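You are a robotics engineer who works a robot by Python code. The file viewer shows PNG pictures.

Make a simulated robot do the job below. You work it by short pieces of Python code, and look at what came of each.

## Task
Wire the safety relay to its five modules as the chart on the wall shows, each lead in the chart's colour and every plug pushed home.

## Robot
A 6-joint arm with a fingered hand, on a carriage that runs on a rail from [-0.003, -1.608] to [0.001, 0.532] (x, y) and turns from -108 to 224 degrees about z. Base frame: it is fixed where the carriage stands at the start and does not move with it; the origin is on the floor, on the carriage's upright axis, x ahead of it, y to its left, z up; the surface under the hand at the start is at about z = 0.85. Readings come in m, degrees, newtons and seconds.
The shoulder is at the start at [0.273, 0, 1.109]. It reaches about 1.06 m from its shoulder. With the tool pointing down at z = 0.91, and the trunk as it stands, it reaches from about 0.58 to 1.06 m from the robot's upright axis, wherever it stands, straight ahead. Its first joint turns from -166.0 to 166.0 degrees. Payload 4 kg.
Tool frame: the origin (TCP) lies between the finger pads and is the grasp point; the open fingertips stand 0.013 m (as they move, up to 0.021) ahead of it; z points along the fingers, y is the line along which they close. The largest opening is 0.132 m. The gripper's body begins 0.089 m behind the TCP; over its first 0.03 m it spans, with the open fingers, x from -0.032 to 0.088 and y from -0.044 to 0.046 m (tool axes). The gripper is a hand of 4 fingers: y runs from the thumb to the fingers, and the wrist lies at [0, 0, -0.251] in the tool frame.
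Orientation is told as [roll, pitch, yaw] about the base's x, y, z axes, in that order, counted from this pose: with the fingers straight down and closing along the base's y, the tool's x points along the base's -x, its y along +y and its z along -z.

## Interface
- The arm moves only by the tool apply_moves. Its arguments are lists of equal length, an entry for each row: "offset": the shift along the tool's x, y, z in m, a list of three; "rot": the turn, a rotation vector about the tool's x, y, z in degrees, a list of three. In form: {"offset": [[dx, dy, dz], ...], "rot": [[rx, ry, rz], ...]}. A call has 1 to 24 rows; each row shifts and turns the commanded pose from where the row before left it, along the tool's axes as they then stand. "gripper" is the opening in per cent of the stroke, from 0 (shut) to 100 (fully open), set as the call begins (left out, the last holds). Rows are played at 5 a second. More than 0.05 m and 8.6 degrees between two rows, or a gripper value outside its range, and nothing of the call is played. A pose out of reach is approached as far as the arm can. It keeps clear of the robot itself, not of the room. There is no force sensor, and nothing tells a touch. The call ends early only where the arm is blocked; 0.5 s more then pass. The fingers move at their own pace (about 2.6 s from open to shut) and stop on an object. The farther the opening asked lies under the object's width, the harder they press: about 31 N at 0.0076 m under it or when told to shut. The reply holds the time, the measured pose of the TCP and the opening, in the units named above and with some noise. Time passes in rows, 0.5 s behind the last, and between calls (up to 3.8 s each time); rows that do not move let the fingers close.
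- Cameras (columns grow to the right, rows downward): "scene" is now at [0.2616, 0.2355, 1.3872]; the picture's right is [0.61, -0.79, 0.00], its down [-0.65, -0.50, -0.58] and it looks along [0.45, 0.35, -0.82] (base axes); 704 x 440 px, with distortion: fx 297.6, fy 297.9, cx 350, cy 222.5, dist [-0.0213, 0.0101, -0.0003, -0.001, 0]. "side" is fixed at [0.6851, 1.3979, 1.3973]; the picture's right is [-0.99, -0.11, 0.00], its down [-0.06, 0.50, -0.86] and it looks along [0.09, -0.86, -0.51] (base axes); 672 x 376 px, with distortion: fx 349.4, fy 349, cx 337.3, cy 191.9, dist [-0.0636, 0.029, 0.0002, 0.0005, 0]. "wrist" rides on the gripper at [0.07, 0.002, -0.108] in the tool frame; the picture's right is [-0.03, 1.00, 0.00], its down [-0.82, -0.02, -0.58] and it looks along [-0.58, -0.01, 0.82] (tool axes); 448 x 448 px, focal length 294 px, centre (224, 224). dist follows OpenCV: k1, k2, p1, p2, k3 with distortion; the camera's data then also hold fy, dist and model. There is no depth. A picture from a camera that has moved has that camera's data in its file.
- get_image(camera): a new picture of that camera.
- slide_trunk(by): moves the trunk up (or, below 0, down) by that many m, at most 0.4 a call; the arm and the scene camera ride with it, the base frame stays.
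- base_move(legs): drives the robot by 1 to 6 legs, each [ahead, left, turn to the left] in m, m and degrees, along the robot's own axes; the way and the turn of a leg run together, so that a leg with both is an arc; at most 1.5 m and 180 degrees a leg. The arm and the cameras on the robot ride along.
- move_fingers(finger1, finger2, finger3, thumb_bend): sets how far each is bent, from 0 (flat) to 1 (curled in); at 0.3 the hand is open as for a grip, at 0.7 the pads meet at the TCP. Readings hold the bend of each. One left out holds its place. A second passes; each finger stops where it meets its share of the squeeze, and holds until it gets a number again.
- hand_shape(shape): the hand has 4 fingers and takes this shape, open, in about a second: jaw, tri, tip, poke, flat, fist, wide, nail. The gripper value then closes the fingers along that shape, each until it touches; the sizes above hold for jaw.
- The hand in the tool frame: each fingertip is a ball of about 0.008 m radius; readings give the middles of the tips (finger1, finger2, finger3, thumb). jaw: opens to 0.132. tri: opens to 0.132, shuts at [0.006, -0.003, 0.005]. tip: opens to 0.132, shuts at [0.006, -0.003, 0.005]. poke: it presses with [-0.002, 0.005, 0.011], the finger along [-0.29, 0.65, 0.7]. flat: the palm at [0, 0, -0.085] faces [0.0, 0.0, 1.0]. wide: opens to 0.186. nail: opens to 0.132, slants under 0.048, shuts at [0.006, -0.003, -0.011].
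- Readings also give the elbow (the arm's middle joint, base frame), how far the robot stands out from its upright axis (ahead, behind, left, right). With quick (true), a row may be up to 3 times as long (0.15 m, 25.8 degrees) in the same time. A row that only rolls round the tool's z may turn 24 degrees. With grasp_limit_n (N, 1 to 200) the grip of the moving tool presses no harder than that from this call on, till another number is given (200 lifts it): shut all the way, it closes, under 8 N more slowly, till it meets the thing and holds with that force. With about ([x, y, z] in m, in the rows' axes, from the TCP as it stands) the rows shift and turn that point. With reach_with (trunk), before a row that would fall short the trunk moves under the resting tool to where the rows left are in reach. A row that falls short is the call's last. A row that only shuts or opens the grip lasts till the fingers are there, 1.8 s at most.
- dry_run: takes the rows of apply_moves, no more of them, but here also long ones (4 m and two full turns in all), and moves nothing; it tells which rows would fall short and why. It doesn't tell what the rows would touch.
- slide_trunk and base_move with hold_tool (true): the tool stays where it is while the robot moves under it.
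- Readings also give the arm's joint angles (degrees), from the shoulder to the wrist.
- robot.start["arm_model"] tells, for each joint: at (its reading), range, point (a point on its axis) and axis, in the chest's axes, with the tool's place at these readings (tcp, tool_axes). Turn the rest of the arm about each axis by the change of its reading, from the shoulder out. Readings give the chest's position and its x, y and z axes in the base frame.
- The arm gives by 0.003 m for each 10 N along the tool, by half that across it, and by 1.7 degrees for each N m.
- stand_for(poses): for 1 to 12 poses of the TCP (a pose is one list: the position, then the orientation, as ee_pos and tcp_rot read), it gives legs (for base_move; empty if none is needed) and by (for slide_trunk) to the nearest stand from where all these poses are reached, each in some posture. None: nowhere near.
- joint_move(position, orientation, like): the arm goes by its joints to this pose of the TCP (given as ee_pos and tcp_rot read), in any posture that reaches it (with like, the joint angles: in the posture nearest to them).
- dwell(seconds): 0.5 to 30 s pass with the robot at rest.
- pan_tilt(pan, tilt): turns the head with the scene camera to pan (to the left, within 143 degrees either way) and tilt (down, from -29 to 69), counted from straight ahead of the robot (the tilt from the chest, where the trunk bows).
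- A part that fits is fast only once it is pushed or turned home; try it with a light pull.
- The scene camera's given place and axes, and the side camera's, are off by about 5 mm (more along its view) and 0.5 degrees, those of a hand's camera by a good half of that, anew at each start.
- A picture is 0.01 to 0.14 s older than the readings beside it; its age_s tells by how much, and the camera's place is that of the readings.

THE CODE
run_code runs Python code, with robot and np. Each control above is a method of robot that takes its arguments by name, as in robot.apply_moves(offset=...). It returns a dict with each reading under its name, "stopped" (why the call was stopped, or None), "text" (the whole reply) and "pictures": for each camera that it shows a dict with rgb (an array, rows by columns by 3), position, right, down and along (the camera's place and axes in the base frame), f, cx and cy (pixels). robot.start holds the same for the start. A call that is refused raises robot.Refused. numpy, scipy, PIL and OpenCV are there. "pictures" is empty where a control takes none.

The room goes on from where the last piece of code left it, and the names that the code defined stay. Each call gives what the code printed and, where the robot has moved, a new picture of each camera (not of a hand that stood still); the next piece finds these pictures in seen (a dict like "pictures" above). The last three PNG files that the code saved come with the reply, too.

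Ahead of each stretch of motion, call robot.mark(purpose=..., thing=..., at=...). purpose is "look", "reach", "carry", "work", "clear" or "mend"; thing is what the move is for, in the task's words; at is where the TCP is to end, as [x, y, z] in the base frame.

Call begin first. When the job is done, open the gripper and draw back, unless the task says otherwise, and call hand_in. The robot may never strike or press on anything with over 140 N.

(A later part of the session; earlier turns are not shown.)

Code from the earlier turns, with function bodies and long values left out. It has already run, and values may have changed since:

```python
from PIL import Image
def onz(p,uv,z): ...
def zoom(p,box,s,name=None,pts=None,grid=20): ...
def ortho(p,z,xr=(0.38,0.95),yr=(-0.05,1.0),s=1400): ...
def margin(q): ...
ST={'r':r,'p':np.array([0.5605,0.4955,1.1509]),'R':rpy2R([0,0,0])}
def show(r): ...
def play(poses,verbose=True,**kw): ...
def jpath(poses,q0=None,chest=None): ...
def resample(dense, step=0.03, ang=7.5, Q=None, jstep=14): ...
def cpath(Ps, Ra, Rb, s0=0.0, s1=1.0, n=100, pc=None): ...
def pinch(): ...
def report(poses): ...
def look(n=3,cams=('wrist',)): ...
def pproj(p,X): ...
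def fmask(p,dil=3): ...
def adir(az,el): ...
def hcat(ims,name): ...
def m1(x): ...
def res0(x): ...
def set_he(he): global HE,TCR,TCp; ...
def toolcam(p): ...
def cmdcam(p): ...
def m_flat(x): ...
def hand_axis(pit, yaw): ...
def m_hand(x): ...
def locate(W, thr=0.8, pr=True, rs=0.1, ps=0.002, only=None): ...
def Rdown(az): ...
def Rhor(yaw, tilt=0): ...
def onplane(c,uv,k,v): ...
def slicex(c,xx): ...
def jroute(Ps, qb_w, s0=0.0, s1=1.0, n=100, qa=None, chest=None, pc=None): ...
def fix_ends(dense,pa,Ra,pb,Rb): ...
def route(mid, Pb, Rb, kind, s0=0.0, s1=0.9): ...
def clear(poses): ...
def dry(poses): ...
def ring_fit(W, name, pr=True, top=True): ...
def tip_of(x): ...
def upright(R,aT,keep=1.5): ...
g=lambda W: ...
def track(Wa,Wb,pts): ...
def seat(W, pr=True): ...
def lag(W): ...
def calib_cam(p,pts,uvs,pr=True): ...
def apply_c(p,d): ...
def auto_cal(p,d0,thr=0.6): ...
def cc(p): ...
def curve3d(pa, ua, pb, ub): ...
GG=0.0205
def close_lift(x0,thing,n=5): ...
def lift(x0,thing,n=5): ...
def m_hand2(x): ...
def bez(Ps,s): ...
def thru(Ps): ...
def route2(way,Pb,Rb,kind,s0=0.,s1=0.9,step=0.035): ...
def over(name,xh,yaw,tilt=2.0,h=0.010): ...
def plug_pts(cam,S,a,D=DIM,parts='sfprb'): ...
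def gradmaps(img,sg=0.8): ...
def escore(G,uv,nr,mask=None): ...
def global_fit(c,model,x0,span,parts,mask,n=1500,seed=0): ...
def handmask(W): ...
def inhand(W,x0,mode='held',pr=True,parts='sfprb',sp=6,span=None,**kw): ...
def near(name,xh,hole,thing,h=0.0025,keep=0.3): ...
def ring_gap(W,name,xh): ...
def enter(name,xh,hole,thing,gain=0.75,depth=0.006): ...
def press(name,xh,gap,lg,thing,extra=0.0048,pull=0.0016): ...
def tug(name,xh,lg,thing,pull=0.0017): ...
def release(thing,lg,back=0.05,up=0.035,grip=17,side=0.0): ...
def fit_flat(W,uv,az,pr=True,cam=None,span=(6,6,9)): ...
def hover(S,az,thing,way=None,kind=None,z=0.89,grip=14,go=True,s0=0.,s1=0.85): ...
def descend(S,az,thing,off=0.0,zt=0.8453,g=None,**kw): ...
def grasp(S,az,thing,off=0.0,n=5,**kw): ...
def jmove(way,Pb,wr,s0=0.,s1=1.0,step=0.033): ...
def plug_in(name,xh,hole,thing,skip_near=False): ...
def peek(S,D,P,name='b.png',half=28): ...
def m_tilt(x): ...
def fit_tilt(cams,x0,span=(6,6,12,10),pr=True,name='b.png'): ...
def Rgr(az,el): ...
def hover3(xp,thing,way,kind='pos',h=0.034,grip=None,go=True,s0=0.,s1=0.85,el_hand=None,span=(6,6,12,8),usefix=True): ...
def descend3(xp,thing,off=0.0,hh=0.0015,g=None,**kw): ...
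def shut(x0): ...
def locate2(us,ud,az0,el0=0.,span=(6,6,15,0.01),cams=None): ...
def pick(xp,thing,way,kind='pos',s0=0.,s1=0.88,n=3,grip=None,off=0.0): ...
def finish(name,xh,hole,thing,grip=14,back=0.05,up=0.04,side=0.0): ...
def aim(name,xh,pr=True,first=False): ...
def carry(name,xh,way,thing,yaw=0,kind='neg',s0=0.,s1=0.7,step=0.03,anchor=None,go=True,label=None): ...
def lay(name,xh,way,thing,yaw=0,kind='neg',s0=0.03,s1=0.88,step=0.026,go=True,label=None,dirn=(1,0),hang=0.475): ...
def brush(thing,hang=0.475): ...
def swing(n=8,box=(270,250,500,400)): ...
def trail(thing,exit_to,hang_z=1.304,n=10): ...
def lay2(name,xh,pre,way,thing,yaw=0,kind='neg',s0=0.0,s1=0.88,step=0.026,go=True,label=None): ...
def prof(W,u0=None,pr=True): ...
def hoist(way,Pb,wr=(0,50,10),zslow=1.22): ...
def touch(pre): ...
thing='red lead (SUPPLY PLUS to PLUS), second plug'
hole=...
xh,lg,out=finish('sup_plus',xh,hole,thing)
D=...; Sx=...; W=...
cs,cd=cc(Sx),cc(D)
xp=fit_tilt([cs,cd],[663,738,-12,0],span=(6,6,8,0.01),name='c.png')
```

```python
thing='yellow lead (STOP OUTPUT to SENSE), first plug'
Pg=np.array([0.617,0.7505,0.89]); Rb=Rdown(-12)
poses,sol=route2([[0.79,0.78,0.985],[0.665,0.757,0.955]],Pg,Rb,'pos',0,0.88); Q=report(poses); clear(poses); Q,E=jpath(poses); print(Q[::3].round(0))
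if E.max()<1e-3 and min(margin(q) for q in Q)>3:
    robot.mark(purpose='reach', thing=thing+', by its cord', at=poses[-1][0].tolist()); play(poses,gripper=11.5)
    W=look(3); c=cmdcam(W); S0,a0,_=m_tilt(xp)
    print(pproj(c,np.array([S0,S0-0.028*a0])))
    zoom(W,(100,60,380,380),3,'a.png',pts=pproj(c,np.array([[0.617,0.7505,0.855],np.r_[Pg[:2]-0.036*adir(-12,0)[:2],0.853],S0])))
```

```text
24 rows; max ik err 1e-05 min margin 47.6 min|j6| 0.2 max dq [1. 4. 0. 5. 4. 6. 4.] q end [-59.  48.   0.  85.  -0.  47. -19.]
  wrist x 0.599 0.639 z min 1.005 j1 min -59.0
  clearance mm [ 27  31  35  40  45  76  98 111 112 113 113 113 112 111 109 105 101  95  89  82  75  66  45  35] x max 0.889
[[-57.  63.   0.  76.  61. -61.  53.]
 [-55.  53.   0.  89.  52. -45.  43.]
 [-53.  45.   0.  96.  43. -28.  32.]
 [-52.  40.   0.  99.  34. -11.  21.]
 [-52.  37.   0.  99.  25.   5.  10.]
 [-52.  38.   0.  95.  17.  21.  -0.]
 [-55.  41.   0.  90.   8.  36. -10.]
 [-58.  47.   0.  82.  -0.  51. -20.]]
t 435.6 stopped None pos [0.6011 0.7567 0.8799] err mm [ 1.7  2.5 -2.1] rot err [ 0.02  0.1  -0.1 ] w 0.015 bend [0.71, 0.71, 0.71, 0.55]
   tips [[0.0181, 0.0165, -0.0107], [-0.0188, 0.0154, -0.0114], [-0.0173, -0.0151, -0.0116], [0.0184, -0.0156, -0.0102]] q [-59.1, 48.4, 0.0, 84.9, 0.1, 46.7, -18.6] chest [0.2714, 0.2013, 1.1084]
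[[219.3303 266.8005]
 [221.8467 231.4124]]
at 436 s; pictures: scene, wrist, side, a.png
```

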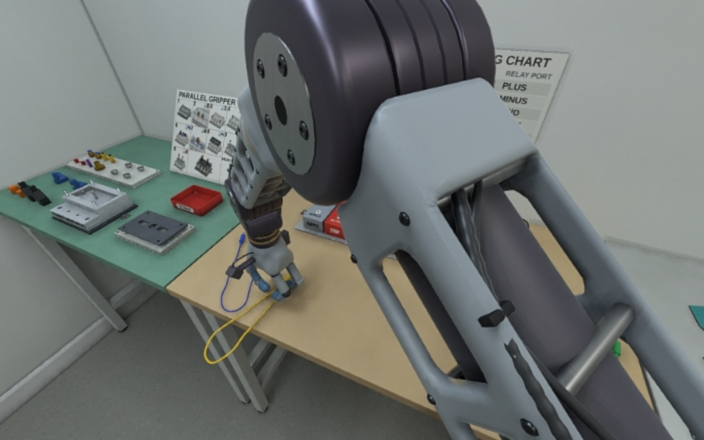

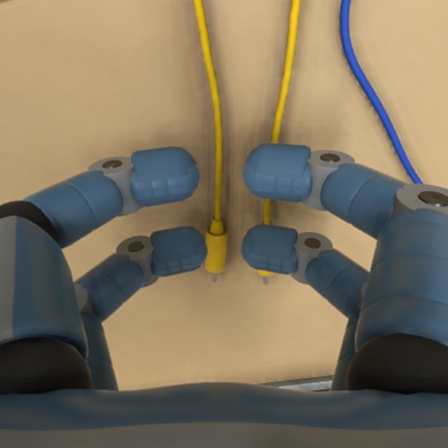

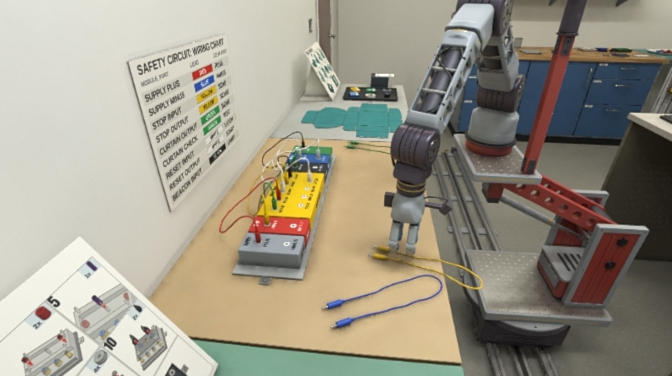

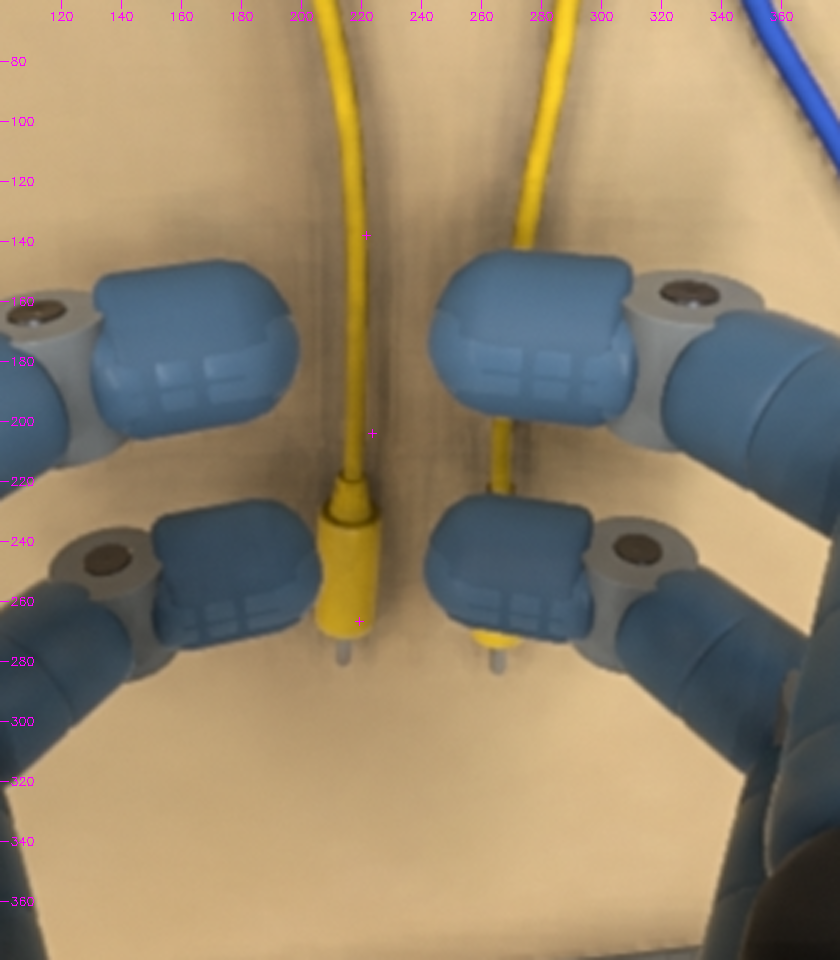

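```python
S,az,im=fit_flat(W,(214.5,266),-15); c=cmdcam(W)
Pf=onz(c,np.array([217.8,203.]),0.8555)[0]; Pr=onz(c,np.array([217.6,137.]),0.8535)[0]; azc=np.degrees(np.arctan2(*(Pf-Pr)[1::-1])); print(Pf,Pr,azc,np.linalg.norm((Pf-S)[:2]))
a=adir(azc,0); Pg=Pf+a*(np.linalg.norm((Pf-S)[:2])-0.047); Pg[2]=0.8533+0.001; P0_=pinch()
poses=resample(cpath([P0_,np.r_[Pg[:2],P0_[2]-0.002],np.r_[Pg[:2],0.872],Pg],ST['R'],Rdown(azc),0,0.5),step=0.009)
robot.mark(purpose='reach', thing=thing+', by its cord', at=poses[-1][0].tolist()); play(poses)
W=look(2); lg=lag(W); ims=[im,zoom(W,(130,130,320,350),3)]
if lg[2]<3:
    r=play([(ST['p'],ST['R'])]*4,gripper=0,grasp_limit_n=5); W=look(2); ims.append(zoom(W,(130,130,320,350),3))
hcat(ims,'a.png')
```

```text
flat [659.03 734.52 -16.56] rms 0.47 score 3.23
[0.6153 0.7476 0.8555] [0.5807 0.7563 0.8535] -14.051937382650978 0.04569162401010213
t 437.3 stopped None pos [0.5981 0.7536 0.8469] err mm [1.6 1.3 0.6] rot err [ 0.05  0.19 -0.15] w 0.0151 bend [0.71, 0.71, 0.71, 0.55]
   tips [[0.0181, 0.0165, -0.0107], [-0.0188, 0.0154, -0.0114], [-0.0173, -0.0151, -0.0116], [0.0184, -0.0156, -0.0102]] q [-59.2, 51.0, 0.0, 85.9, 0.1, 43.2, -16.5] chest [0.2713, 0.2012, 1.1085]
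lag mm [1.2 1.3 0.3]
t 438.8 stopped None pos [0.5968 0.7546 0.8479] err mm [0.3 2.3 1.6] rot err [ 0.12  0.07 -0.15] w 0.0 bend [0.75, 0.74, 0.75, 0.62]
   tips [[0.0181, 0.0069, -0.01], [-0.0178, 0.0077, -0.0094], [-0.018, -0.0062, -0.0101], [0.0178, -0.0067, -0.0103]] q [-59.2, 50.9, 0.0, 85.8, 0.1, 43.2, -16.4] chest [0.2713, 0.2012, 1.1085]
at 439 s; pictures: scene, wrist, side, a.png
```

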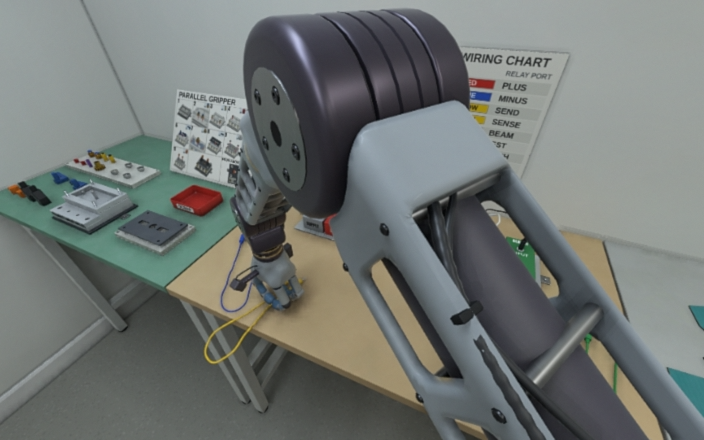

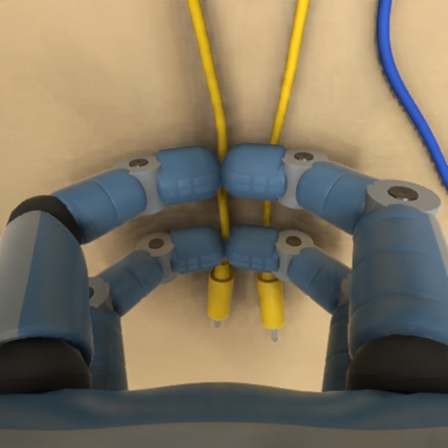

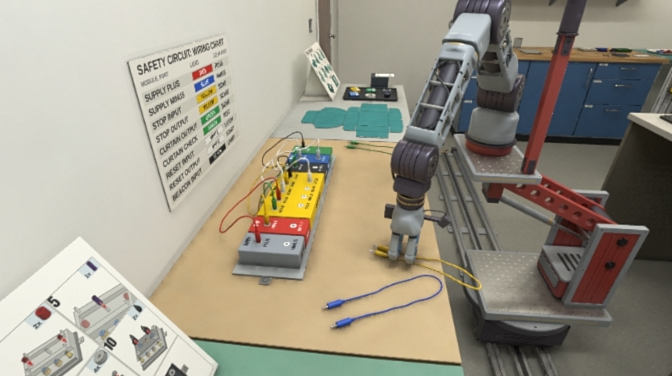

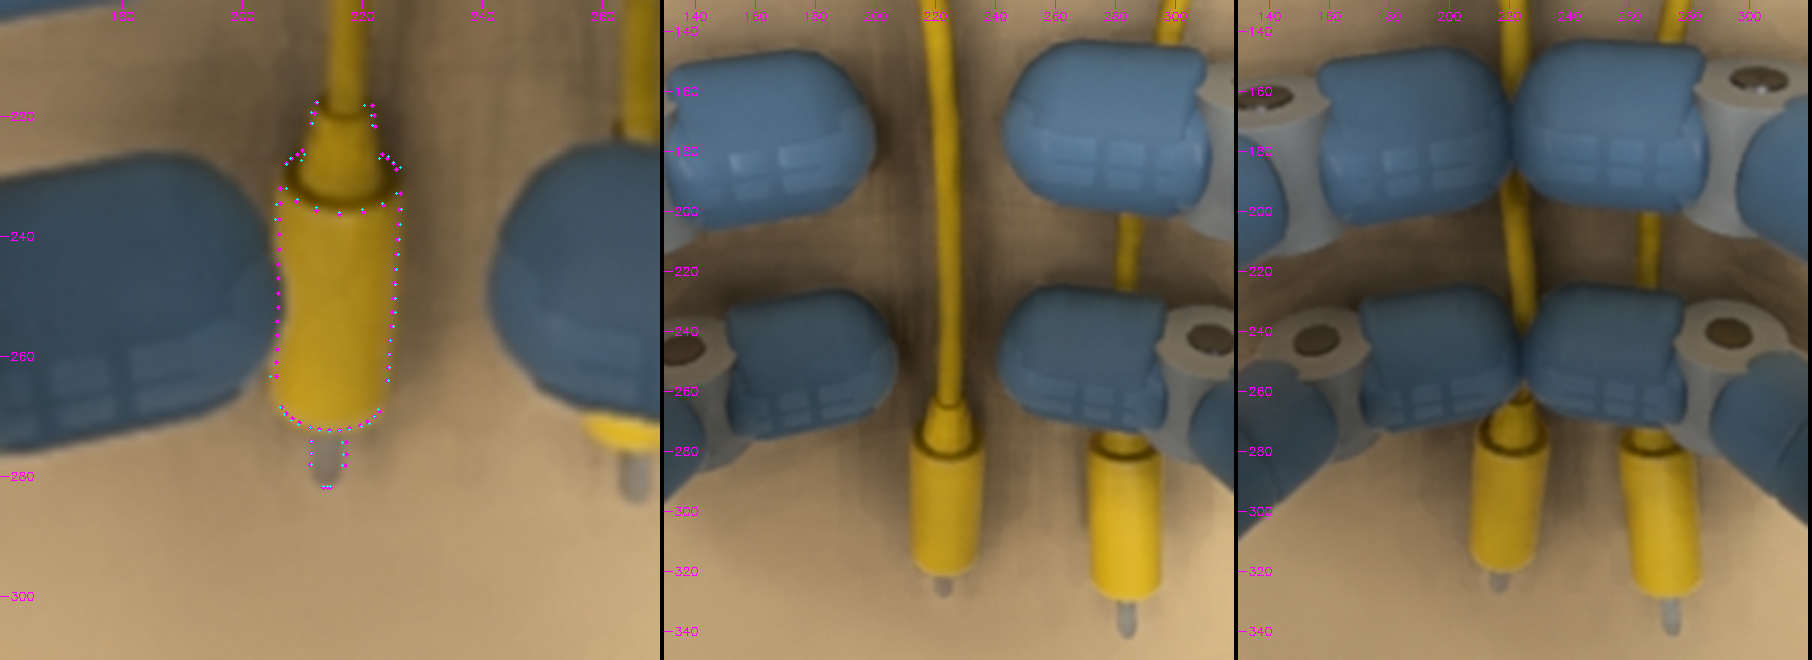

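```python
a=adir(azc,0); rt=np.array([a[1],-a[0],0]); p0=ST['p'].copy(); R0=ST['R']
poses=[(p0-b*a+s*rt+[0,0,z],R0) for b,s,z in ((0,0,0.004),(0.001,0.001,0.008),(0.006,0.007,0.008),(0.014,0.012,0.008),(0.023,0.014,0.007),(0.031,0.014,0.005),(0.033,0.014,0.004))]
robot.mark(purpose='carry', thing=thing+': draw it clear of its twin', at=poses[-1][0].tolist()); play(poses)
play([(ST['p'],ST['R'])]*2,gripper=14)
W=look(3); lg=lag(W); zoom(W,(110,90,350,380),3,'a.png')
```

```text
t 440.6 stopped None pos [0.5623 0.7492 0.8511] err mm [1.2 2.5 0.8] rot err [  0.02   0.2  -14.2 ] w 0.0 bend [0.75, 0.74, 0.75, 0.84]
   tips [[0.0181, 0.0069, -0.01], [-0.0182, 0.0077, -0.0095], [-0.018, -0.0062, -0.0101], [0.0178, -0.0067, -0.0103]] q [-61.8, 48.3, 0.0, 91.0, 0.1, 40.8, -13.9] chest [0.2714, 0.2012, 1.1084]
t 441.8 stopped None pos [0.5622 0.7492 0.8512] err mm [1.1 2.5 0.9] rot err [  0.02   0.2  -14.2 ] w 0.018 bend [0.7, 0.7, 0.7, 0.54]
   tips [[0.0176, 0.0172, -0.0112], [-0.018, 0.017, -0.0114], [-0.0185, -0.017, -0.0113], [0.0183, -0.0183, -0.0111]] q [-61.8, 48.3, 0.0, 91.0, 0.1, 40.8, -13.9] chest [0.2714, 0.2012, 1.1085]
lag mm [0.7 1.6 0.5]
at 442 s; pictures: scene, wrist, side, a.png
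```

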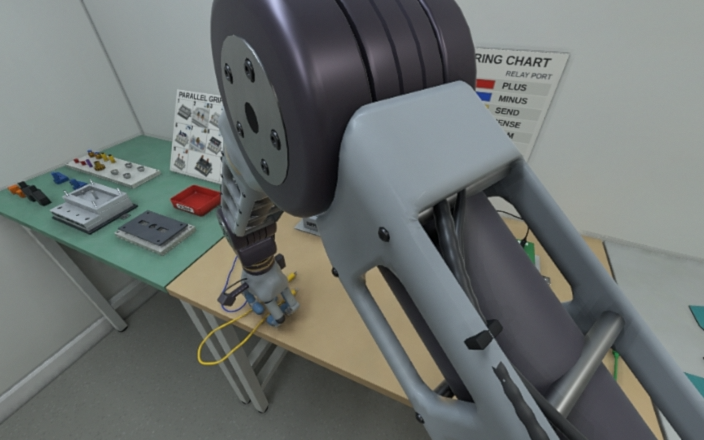

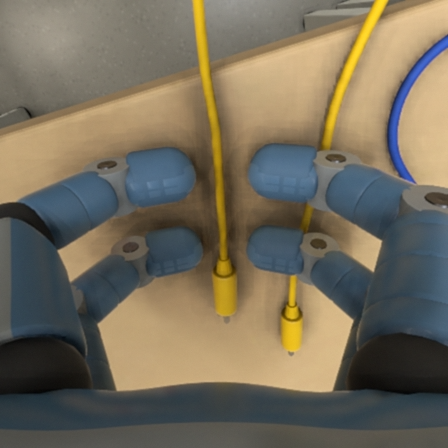

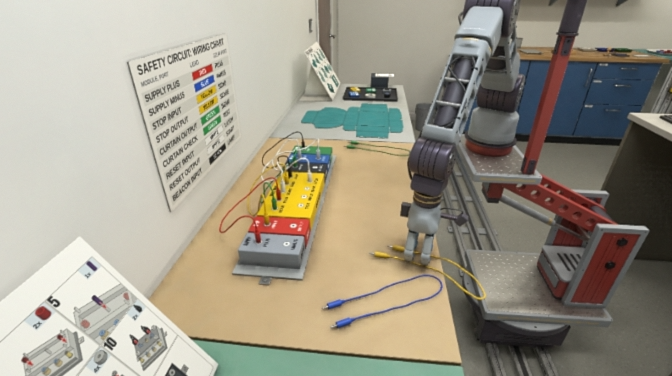

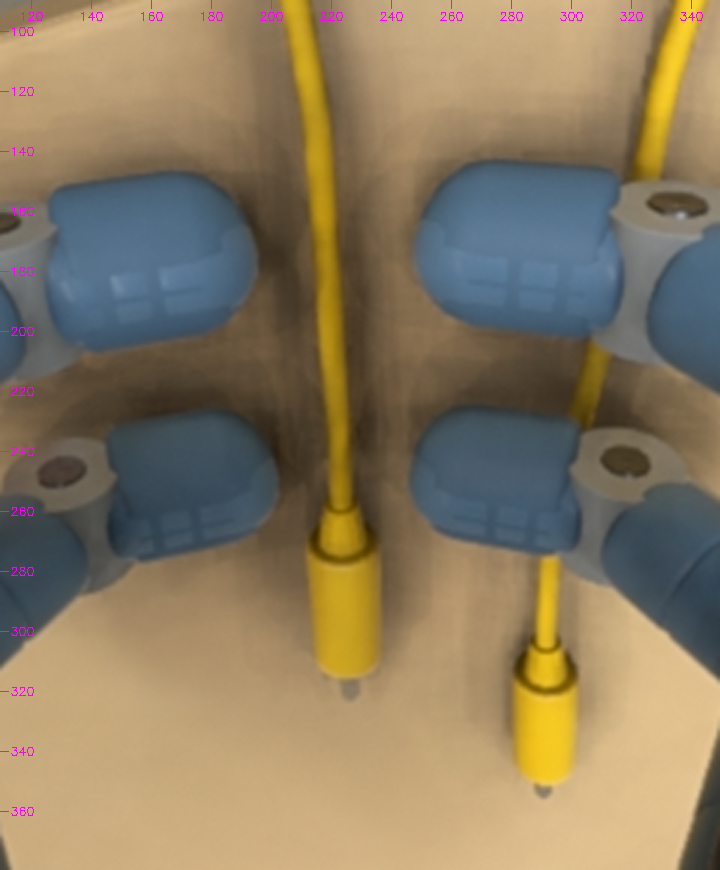

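```python
import types
def gl(fn):
    s=set(fn.__code__.co_names)
    def rec(co):
        for k in co.co_consts:
            if isinstance(k,types.CodeType): s.update(k.co_names); rec(k)
    rec(fn.__code__); return s
used={}
for k,v in list(globals().items()):
    if isinstance(v,types.FunctionType):
        for n in gl(v):
            if n in globals() and not callable(globals()[n]) and not isinstance(globals()[n],types.ModuleType): used.setdefault(n,[]).append(k)
print(used)
```

```text
{'robot': ['grab', 'play', 'dry', 'hover', 'descend', 'close_lift', 'shut', 'lift', 'near', 'enter', 'press', 'tug', 'release', 'hover3', 'descend3', 'pick', 'carry', 'lay', 'brush', 'lay2'], 'LOG': ['grab'], 'R0': ['rpy2R', 'R2rpy'], 'AX': ['fk'], 'AM': ['fk'], 'PT': ['fk'], 'AT': ['fk'], 'JI': ['fk', 'ik', 'margin'], 'RNG': ['margin'], 'ST': ['rows_for', 'show', 'play', 'jpath', 'pinch', 'report', 'sync', 'look', 'jroute', 'route', 'descend', 'close_lift', 'shut', 'lift', 'route2', 'aim', 'near', 'enter', 'press', 'tug', 'release', 'jmove', 'plug_in', 'descend3', 'pick', 'lay', 'brush', 'trail', 'lay2', 'hoist'], 'PC': ['tcp', 'pinch', 'm_hand', 'inhand', 'locate', 'jroute', 'over', 'carry'], 'SOCK': ['rings', 'locate', 'ring_fit', 'auto_cal', 'over', 'aim', 'carry'], 'LAY': ['board'], 'x': ['ba', 'fit_model', 'locate', 'ring_fit', 'calib_cam'], 'DIM': ['m1', 'inhand', 'fit_flat', 'tip_of', 'm_hand2', 'm_tilt'], 'OBS': ['res0'], 'TCR0': ['set_he'], 'TCR': ['set_he', 'toolcam', 'cmdcam'], 'TCp0': ['set_he', 'lag'], 'HE': ['set_he', 'toolcam', 'cmdcam'], 'TCp': ['set_he', 'toolcam', 'cmdcam'], 'ZP': ['m_flat', 'fit_flat', 'hover', 'locate2', 'pick'], 'zs': ['slicex'], 'ys': ['slicex'], 'NAILPTS': ['clear', 'pick'], 'RR_': ['ring_fit'], 'CS': ['cc'], 'CD': ['cc'], 'GG': ['hover', 'descend',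 'hover3', 'descend3'], 'ZS': ['over', 'aim', 'near'], 'OPT': ['ring_gap'], 'ZT': ['m_tilt', 'lay', 'brush', 'touch'], 'cd': ['locate2'], 'cs': ['locate2'], 'EX': ['hoist', 'touch']}
at 442 s; pictures: none, as the robot has not moved
```

```python
R0=np.diag([-1.,1,-1]); show(ST['r'])
S,az,im=fit_flat(W,(225.5,309),-12); Image.fromarray(im).save('b.png')
def slide_on(S,az,thing):
    a=adir(az,0); Pg=S-GG*a; Pg[2]=0.8533; P0_=pinch()
    poses=resample(cpath([P0_,np.r_[(P0_[:2]+Pg[:2])/2,P0_[2]+0.002],np.r_[Pg[:2],P0_[2]+0.002],Pg],ST['R'],Rdown(az),0,0.4),step=0.009)
    robot.mark(purpose='reach', thing=thing, at=poses[-1][0].tolist()); play(poses); W=look(2); lg=lag(W)
    x,im=inhand(W,[GG*1e3,0,-1.3,-90,0],'table'); return W,x,im,lg
W,xh,im,lg=slide_on(S,az,thing); ims=[im]; ok=False
if abs(xh[1])<2.3 and lg[2]<3.5:
    W,xh,im,gap=shut(xh); ims.append(im)
    if 0.021<gap<0.027:
        W,xh,im,gap=lift(xh,thing,3); ims.append(im); ok=gap>0.02
hcat(ims,'a.png'); print(ok)
```

```text
t 441.8 stopped None pos [0.5622 0.7492 0.8512] err mm [1.1 2.5 0.9] rot err [ 0.05  0.19 -0.15] w 0.018 bend [0.7, 0.7, 0.7, 0.54]
   tips [[0.0176, 0.0172, -0.0112], [-0.018, 0.017, -0.0114], [-0.0185, -0.017, -0.0113], [0.0183, -0.0183, -0.0111]] q [-61.8, 48.3, 0.0, 91.0, 0.1, 40.8, -13.9] chest [0.2714, 0.2012, 1.1085]
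flat [622.14 731.34 -13.78] rms 0.42 score 3.59
t 443.3 stopped None pos [0.5855 0.7413 0.8474] err mm [0.7 0.8 2.1] rot err [ 0.05  0.19 -0.42] w 0.0181 bend [0.7, 0.7, 0.7, 0.54]
   tips [[0.0176, 0.0172, -0.0112], [-0.018, 0.017, -0.0114], [-0.0185, -0.017, -0.0113], [0.0183, -0.0183, -0.0111]] q [-59.7, 49.2, 0.0, 89.8, 0.1, 41.0, -16.1] chest [0.2714, 0.2012, 1.1085]
lag mm [0.2 1.1 1.4]
in hand g,y,h,pitch,yaw,r [ 22.02  -0.02  -1.16 -90.35   0.48   5.97] rms 0.47 score 3.24 tip [-54.01   0.29  -9.38]
t 444.8 stopped None pos [0.5857 0.7425 0.8473] err mm [0.9 2.  2. ] rot err [ 0.07  0.29 -0.42] w 0.0037 bend [0.75, 0.72, 0.72, 0.61]
   tips [[0.0181, 0.0071, -0.0105], [-0.0186, 0.0133, -0.0112], [-0.0175, -0.0123, -0.0119], [0.0184, -0.008, -0.0108]] q [-59.6, 49.2, 0.0, 89.7, 0.3, 41.1, -16.3] chest [0.2714, 0.2012, 1.1085]
in hand g,y,h,pitch,yaw,r [ 21.88   0.13  -1.16 -90.55   2.52   5.88] rms 0.46 score 2.76 tip [-53.83   1.71  -9.51]
front gap 25.6 [[0.0181, 0.0071, -0.0105], [-0.0186, 0.0133, -0.0112], [-0.0175, -0.0123, -0.0119], [0.0184, -0.008, -0.0108]]
t 446.0 stopped None pos [0.5879 0.7423 0.8702] err mm [3.1 1.8 0.9] rot err [ 0.05  0.19 -0.42] w 0.0026 bend [0.75, 0.73, 0.73, 0.61]
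   tips [[0.0177, 0.0063, -0.0108], [-0.019, 0.0116, -0.0123], [-0.0179, -0.0114, -0.0113], [0.0178, -0.0082, -0.0108]] q [-59.5, 47.3, 0.0, 89.5, 0.1, 43.3, -16.2] chest [0.2714, 0.2012, 1.1084]
in hand g,y,h,pitch,yaw,r [ 21.9    0.27  -1.16 -89.86   2.21   5.72] rms 0.32 score 2.95 tip [-53.87   1.65  -9.07]
front gap 23.0
True
at 446 s; pictures: scene, wrist, side, b.png, a.png
```

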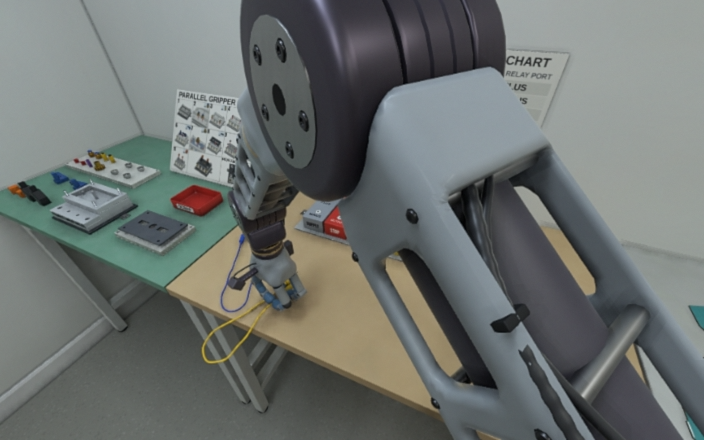

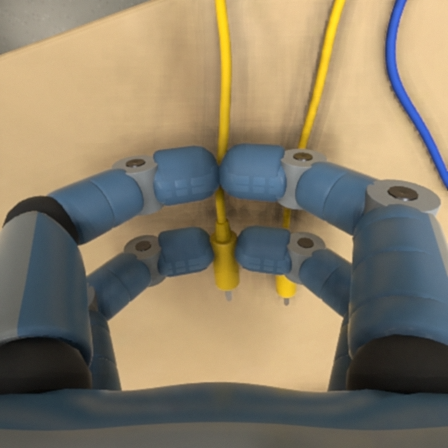

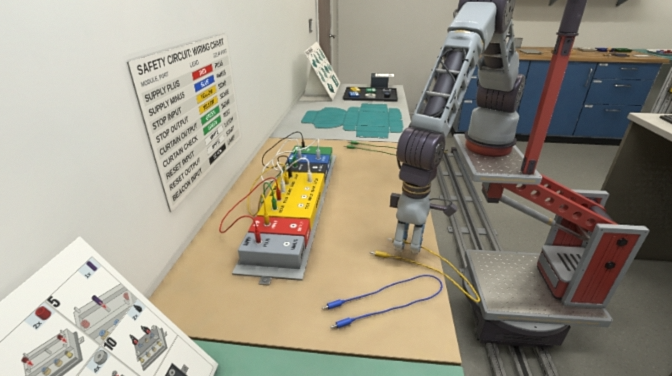

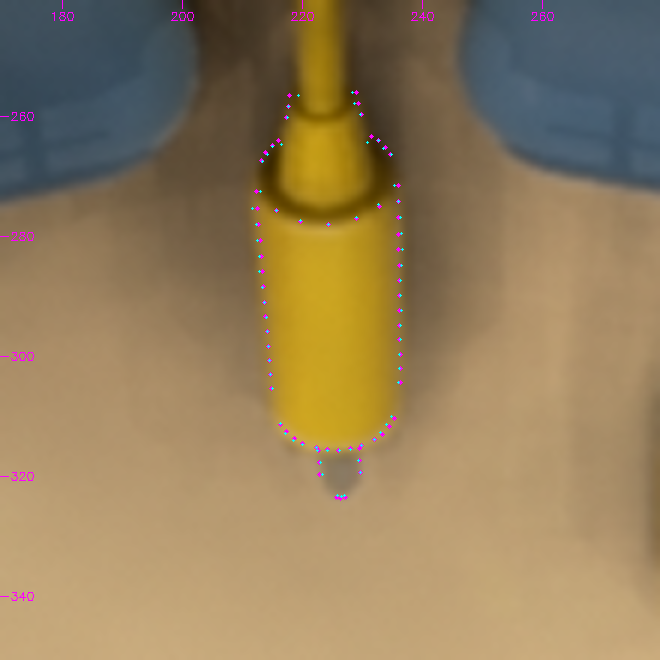

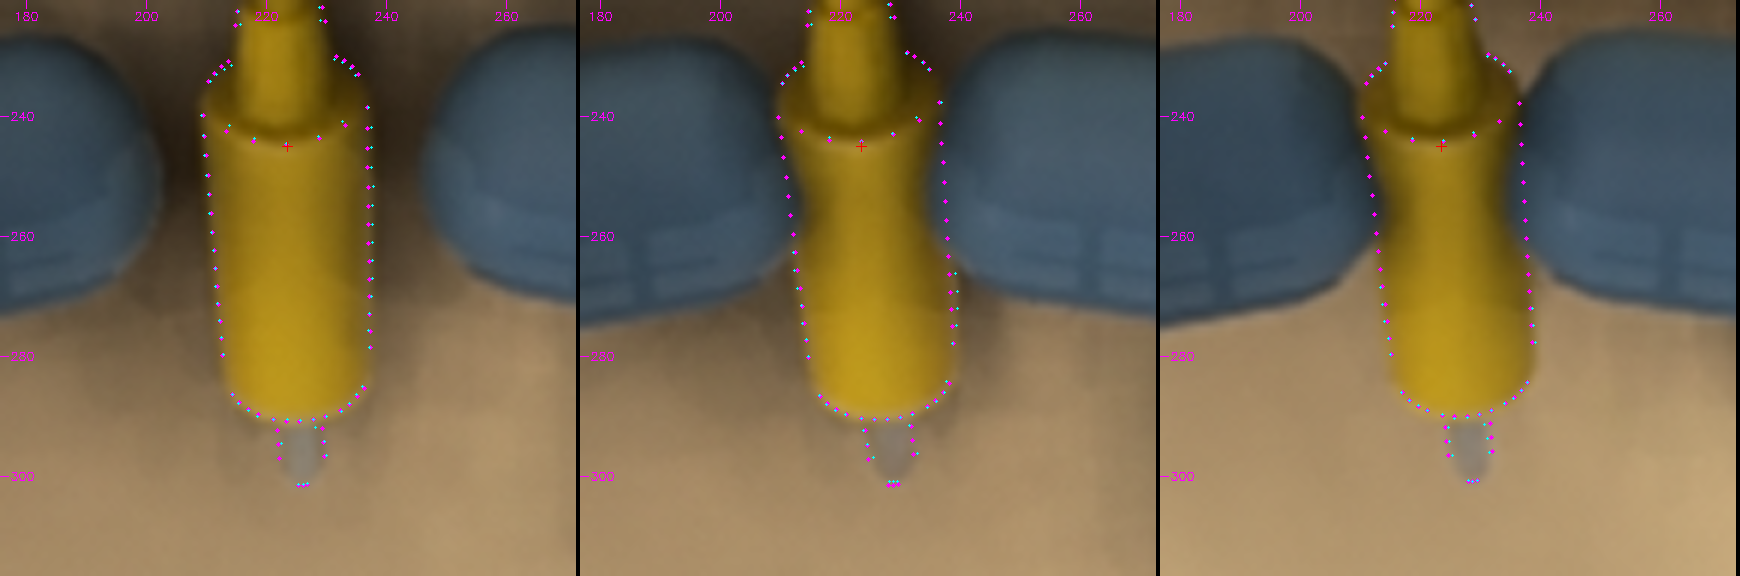

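```python
pre=touch(hoist([[0.615,0.73,0.98],[0.625,0.712,1.13],[0.628,0.688,1.255]],[0.628,0.673,1.328]))
way=[[0.692,0.687,1.24],[0.745,0.705,1.145],[0.80,0.722,1.06],[0.848,0.729,0.99]]
poses=lay2('stop_out',xh,pre,way,thing,yaw=0,s0=0.03,go=False); print(len(pre))
def run_lay(poses,npre,name,xh,thing,label):
    Q,E=jpath(poses)
    if E.max()>1e-3 or min(margin(q) for q in Q)<3: print('PATH DOUBTFUL, not moved'); return None,xh,None
    k=24 if len(poses)<=48 else len(poses)-24
    robot.mark(purpose='carry', thing=thing+': lift the lead and lay its free end down', at=poses[k-1][0].tolist())
    play(poses[:k],grasp_limit_n=16,verbose=False)
    robot.mark(purpose='carry', thing=thing+', to '+label, at=poses[-1][0].tolist())
    play(poses[k:])
    W,xh,hole,ims=aim(name,xh,first=True); hcat(ims+[zoom(W,(90,130,360,330),3)],'a.png'); return W,xh,hole
```

```text
from [0.654 0.673 1.309]
44 rows; max ik err 1e-05 min margin 36.4 min|j6| 1.9 max dq [1. 6. 0. 6. 4. 8. 4.] q end [-56.  62.   0.  84.  62. -69.  62.]
  wrist x 0.536 0.628 z min 0.979 j1 min -59.0
  clearance mm [ 38  70 101 133 165 197 229 260 292 323 348 368 386 400 413 424 433 442 450 459 456 451 446 440 431 409 389 369 350 331 312 292 270 248 226 205 184 164 114  75  58  36
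  18  10] x max 0.877
[[0.544 0.752 0.895]
 [0.558 0.752 0.992]
 [0.568 0.748 1.09 ]
 [0.575 0.738 1.187]
 [0.579 0.728 1.254]
 [0.581 0.722 1.296]
 [0.582 0.717 1.326]
 [0.589 0.715 1.328]
 [0.614 0.718 1.307]
 [0.66  0.735 1.268]
 [0.71  0.744 1.226]
 [0.761 0.745 1.177]
 [0.807 0.741 1.124]
 [0.841 0.731 1.074]
 [0.867 0.728 1.018]]
24
at 446 s; pictures: none, as the robot has not moved
```

```python
W,xh,hole=run_lay(poses,len(pre),'stop_out',xh,thing,'STOP OUTPUT')
```

```text
t 455.9 stopped None pos [0.8797 0.7315 0.966 ] err mm [1.4 1.9 1.5] rot err [-0.12 -0.17 -0.08] w 0.0014 bend [0.75, 0.74, 0.74, 0.86]
   tips [[0.0183, 0.0058, -0.0098], [-0.0178, 0.011, -0.0118], [-0.0178, -0.0106, -0.0123], [0.0184, -0.0074, -0.0107]] q [-55.8, 62.6, 0.0, 83.5, 62.3, -69.1, 62.1] chest [0.2714, 0.2012, 1.1085]
lag mm [1.6 1.4 0.9]
in hand g,y,h,pitch,yaw,r [ 21.6    0.21  -1.16 -87.57  -0.18   5.89] rms 0.35 score 2.92 tip [-53.62   0.09  -7.64]
hole [0.8642 0.7286 0.8996] vs board [-2.2 -1.3 -2.6] ring by size z 0.9002 hole-tip mm [ -3.47  -2.6  -11.83] axis [-0.014  0.035 -0.999]
at 456 s; pictures: scene, wrist, side, a.png
```

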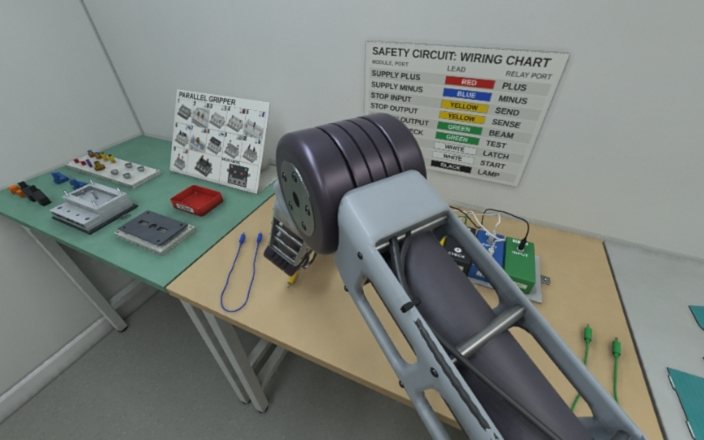

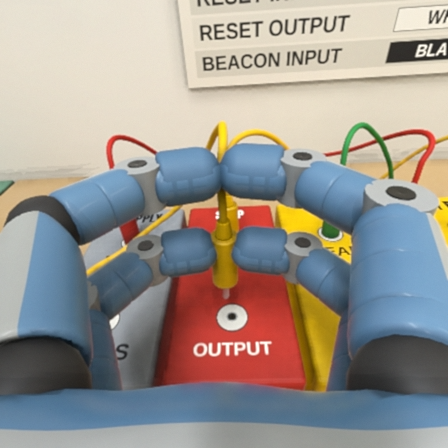

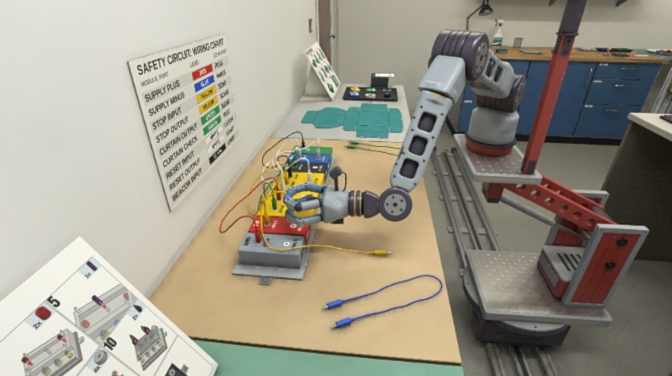

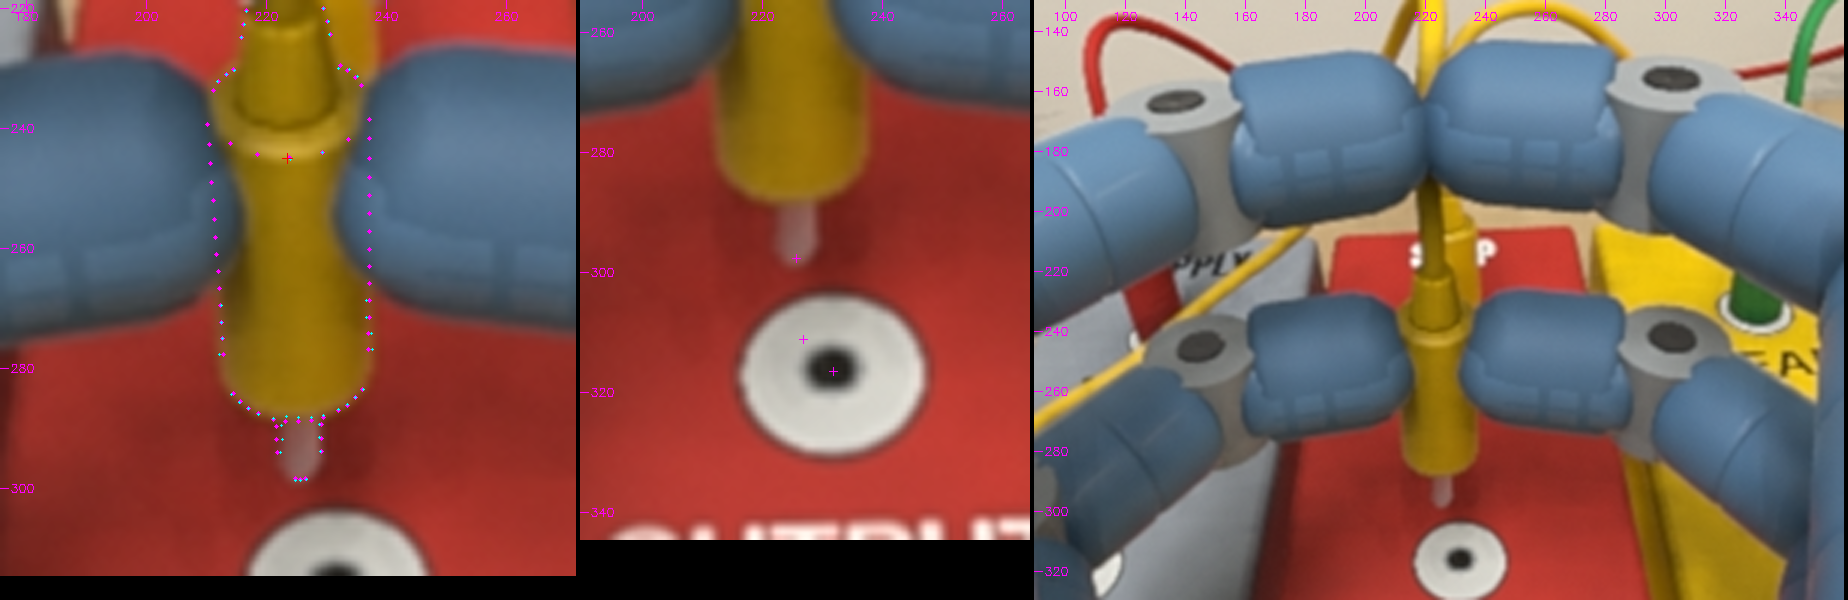

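```python
xh,lg,out=finish('stop_out',xh,hole,thing)
if out: W,D,Sx=out
```

```text
t 456.9 stopped None pos [0.875  0.73   0.9575] err mm [0.6 1.2 2.2] rot err [ 0.23 -0.03  0.05] w 0.0014 bend [0.75, 0.74, 0.74, 0.85]
   tips [[0.0183, 0.0058, -0.0098], [-0.0178, 0.011, -0.0118], [-0.0178, -0.0106, -0.0123], [0.0184, -0.0074, -0.0107]] q [-56.1, 63.5, 0.0, 83.6, 62.0, -70.2, 61.4] chest [0.2714, 0.2012, 1.1084]
lag mm [0.9 1.6 1.5]
in hand g,y,h,pitch,yaw,r [ 21.6    0.16  -1.16 -87.74  -0.19   5.92] rms 0.47 score 2.9 tip [-53.62   0.04  -7.75]
hole [0.8646 0.7279 0.8996] vs board [-1.7 -2.  -2.6] ring by size z 0.8995 hole-tip mm [ 0.57 -0.71 -2.5 ] axis [-0.008  0.    -1.   ]
t 458.1 stopped None pos [0.8764 0.7296 0.9492] err mm [1.6 1.3 2.4] rot err [ 0.22 -0.13  0.15] w 0.0013 bend [0.75, 0.74, 0.74, 0.85]
   tips [[0.0183, 0.0058, -0.0098], [-0.0178, 0.011, -0.0118], [-0.0178, -0.0106, -0.0123], [0.0184, -0.0074, -0.0107]] q [-56.1, 64.4, 0.0, 83.2, 61.8, -70.4, 61.8] chest [0.2713, 0.2012, 1.1085]
lag mm [0.7 2.  2.5]
in hand g,y,h,pitch,yaw,r [ 21.26   0.36  -1.15 -86.3   -0.19   6.01] rms 0.33 score 2.79 tip [-53.26   0.24  -6.88]
gap shoulder-ring mm 10.0 side 0.0 score 44.8
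t 459.6 stopped None pos [0.8767 0.7308 0.9398] err mm [1.9 2.5 6.1] rot err [ 0.24 -0.23  0.15] w 0.0007 bend [0.75, 0.74, 0.74, 0.86]
   tips [[0.0185, 0.0061, -0.0108], [-0.0178, 0.011, -0.0118], [-0.0185, -0.0094, -0.0126], [0.0186, -0.006, -0.0111]] q [-56.1, 65.6, 0.0, 82.4, 61.6, -70.7, 62.3] chest [0.271, 0.201, 1.1086]
lag mm [1.4 2.2 5.8]
in hand g,y,h,pitch,yaw,r [ 21.36   0.45  -1.15 -85.9    0.65   6.1 ] rms 0.26 score 3.23 tip [-53.35   0.85  -6.62]
gap shoulder-ring mm 0.0 side 0.0 score 39.0
t 460.4 stopped None pos [0.8766 0.7303 0.9401] err mm [ 1.8  2.  -1.1] rot err [ 0.21 -0.03  0.25] w 0.0007 bend [0.75, 0.74, 0.74, 0.86]
   tips [[0.0185, 0.0061, -0.0108], [-0.0178, 0.011, -0.0118], [-0.0185, -0.0094, -0.0126], [0.0186, -0.006, -0.0111]] q [-56.0, 65.3, 0.0, 82.8, 61.7, -70.5, 62.3] chest [0.2716, 0.2015, 1.1083]
lag mm [ 1.   1.3 -1.7]
in hand g,y,h,pitch,yaw,r [ 21.6    0.21  -1.15 -85.24   0.32   6.16] rms 0.37 score 3.03 tip [-53.57   0.41  -6.19]
gap shoulder-ring mm 0.2 side 0.0 score 39.2
HOME
in hand g,y,h,pitch,yaw,r [ 21.56   0.25  -1.15 -85.53   0.1    6.11] rms 0.4 score 3.05 tip [-53.54   0.32  -6.38]
gap shoulder-ring mm 0.2 side 0.0 score 39.3
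t 462.3 stopped None pos [0.8274 0.7294 0.9803] err mm [2.6 1.1 0.8] rot err [ 0.19 -0.03  0.05] w 0.0184 bend [0.7, 0.7, 0.7, 0.55]
   tips [[0.018, 0.0172, -0.0094], [-0.0183, 0.0171, -0.0099], [-0.0187, -0.0177, -0.011], [0.0191, -0.0167, -0.01]] q [-59.9, 58.5, 0.0, 91.1, 64.8, -72.9, 62.7] chest [0.2714, 0.2012, 1.1084]
at 462 s; pictures: scene, wrist, side, c.png, a.png
```

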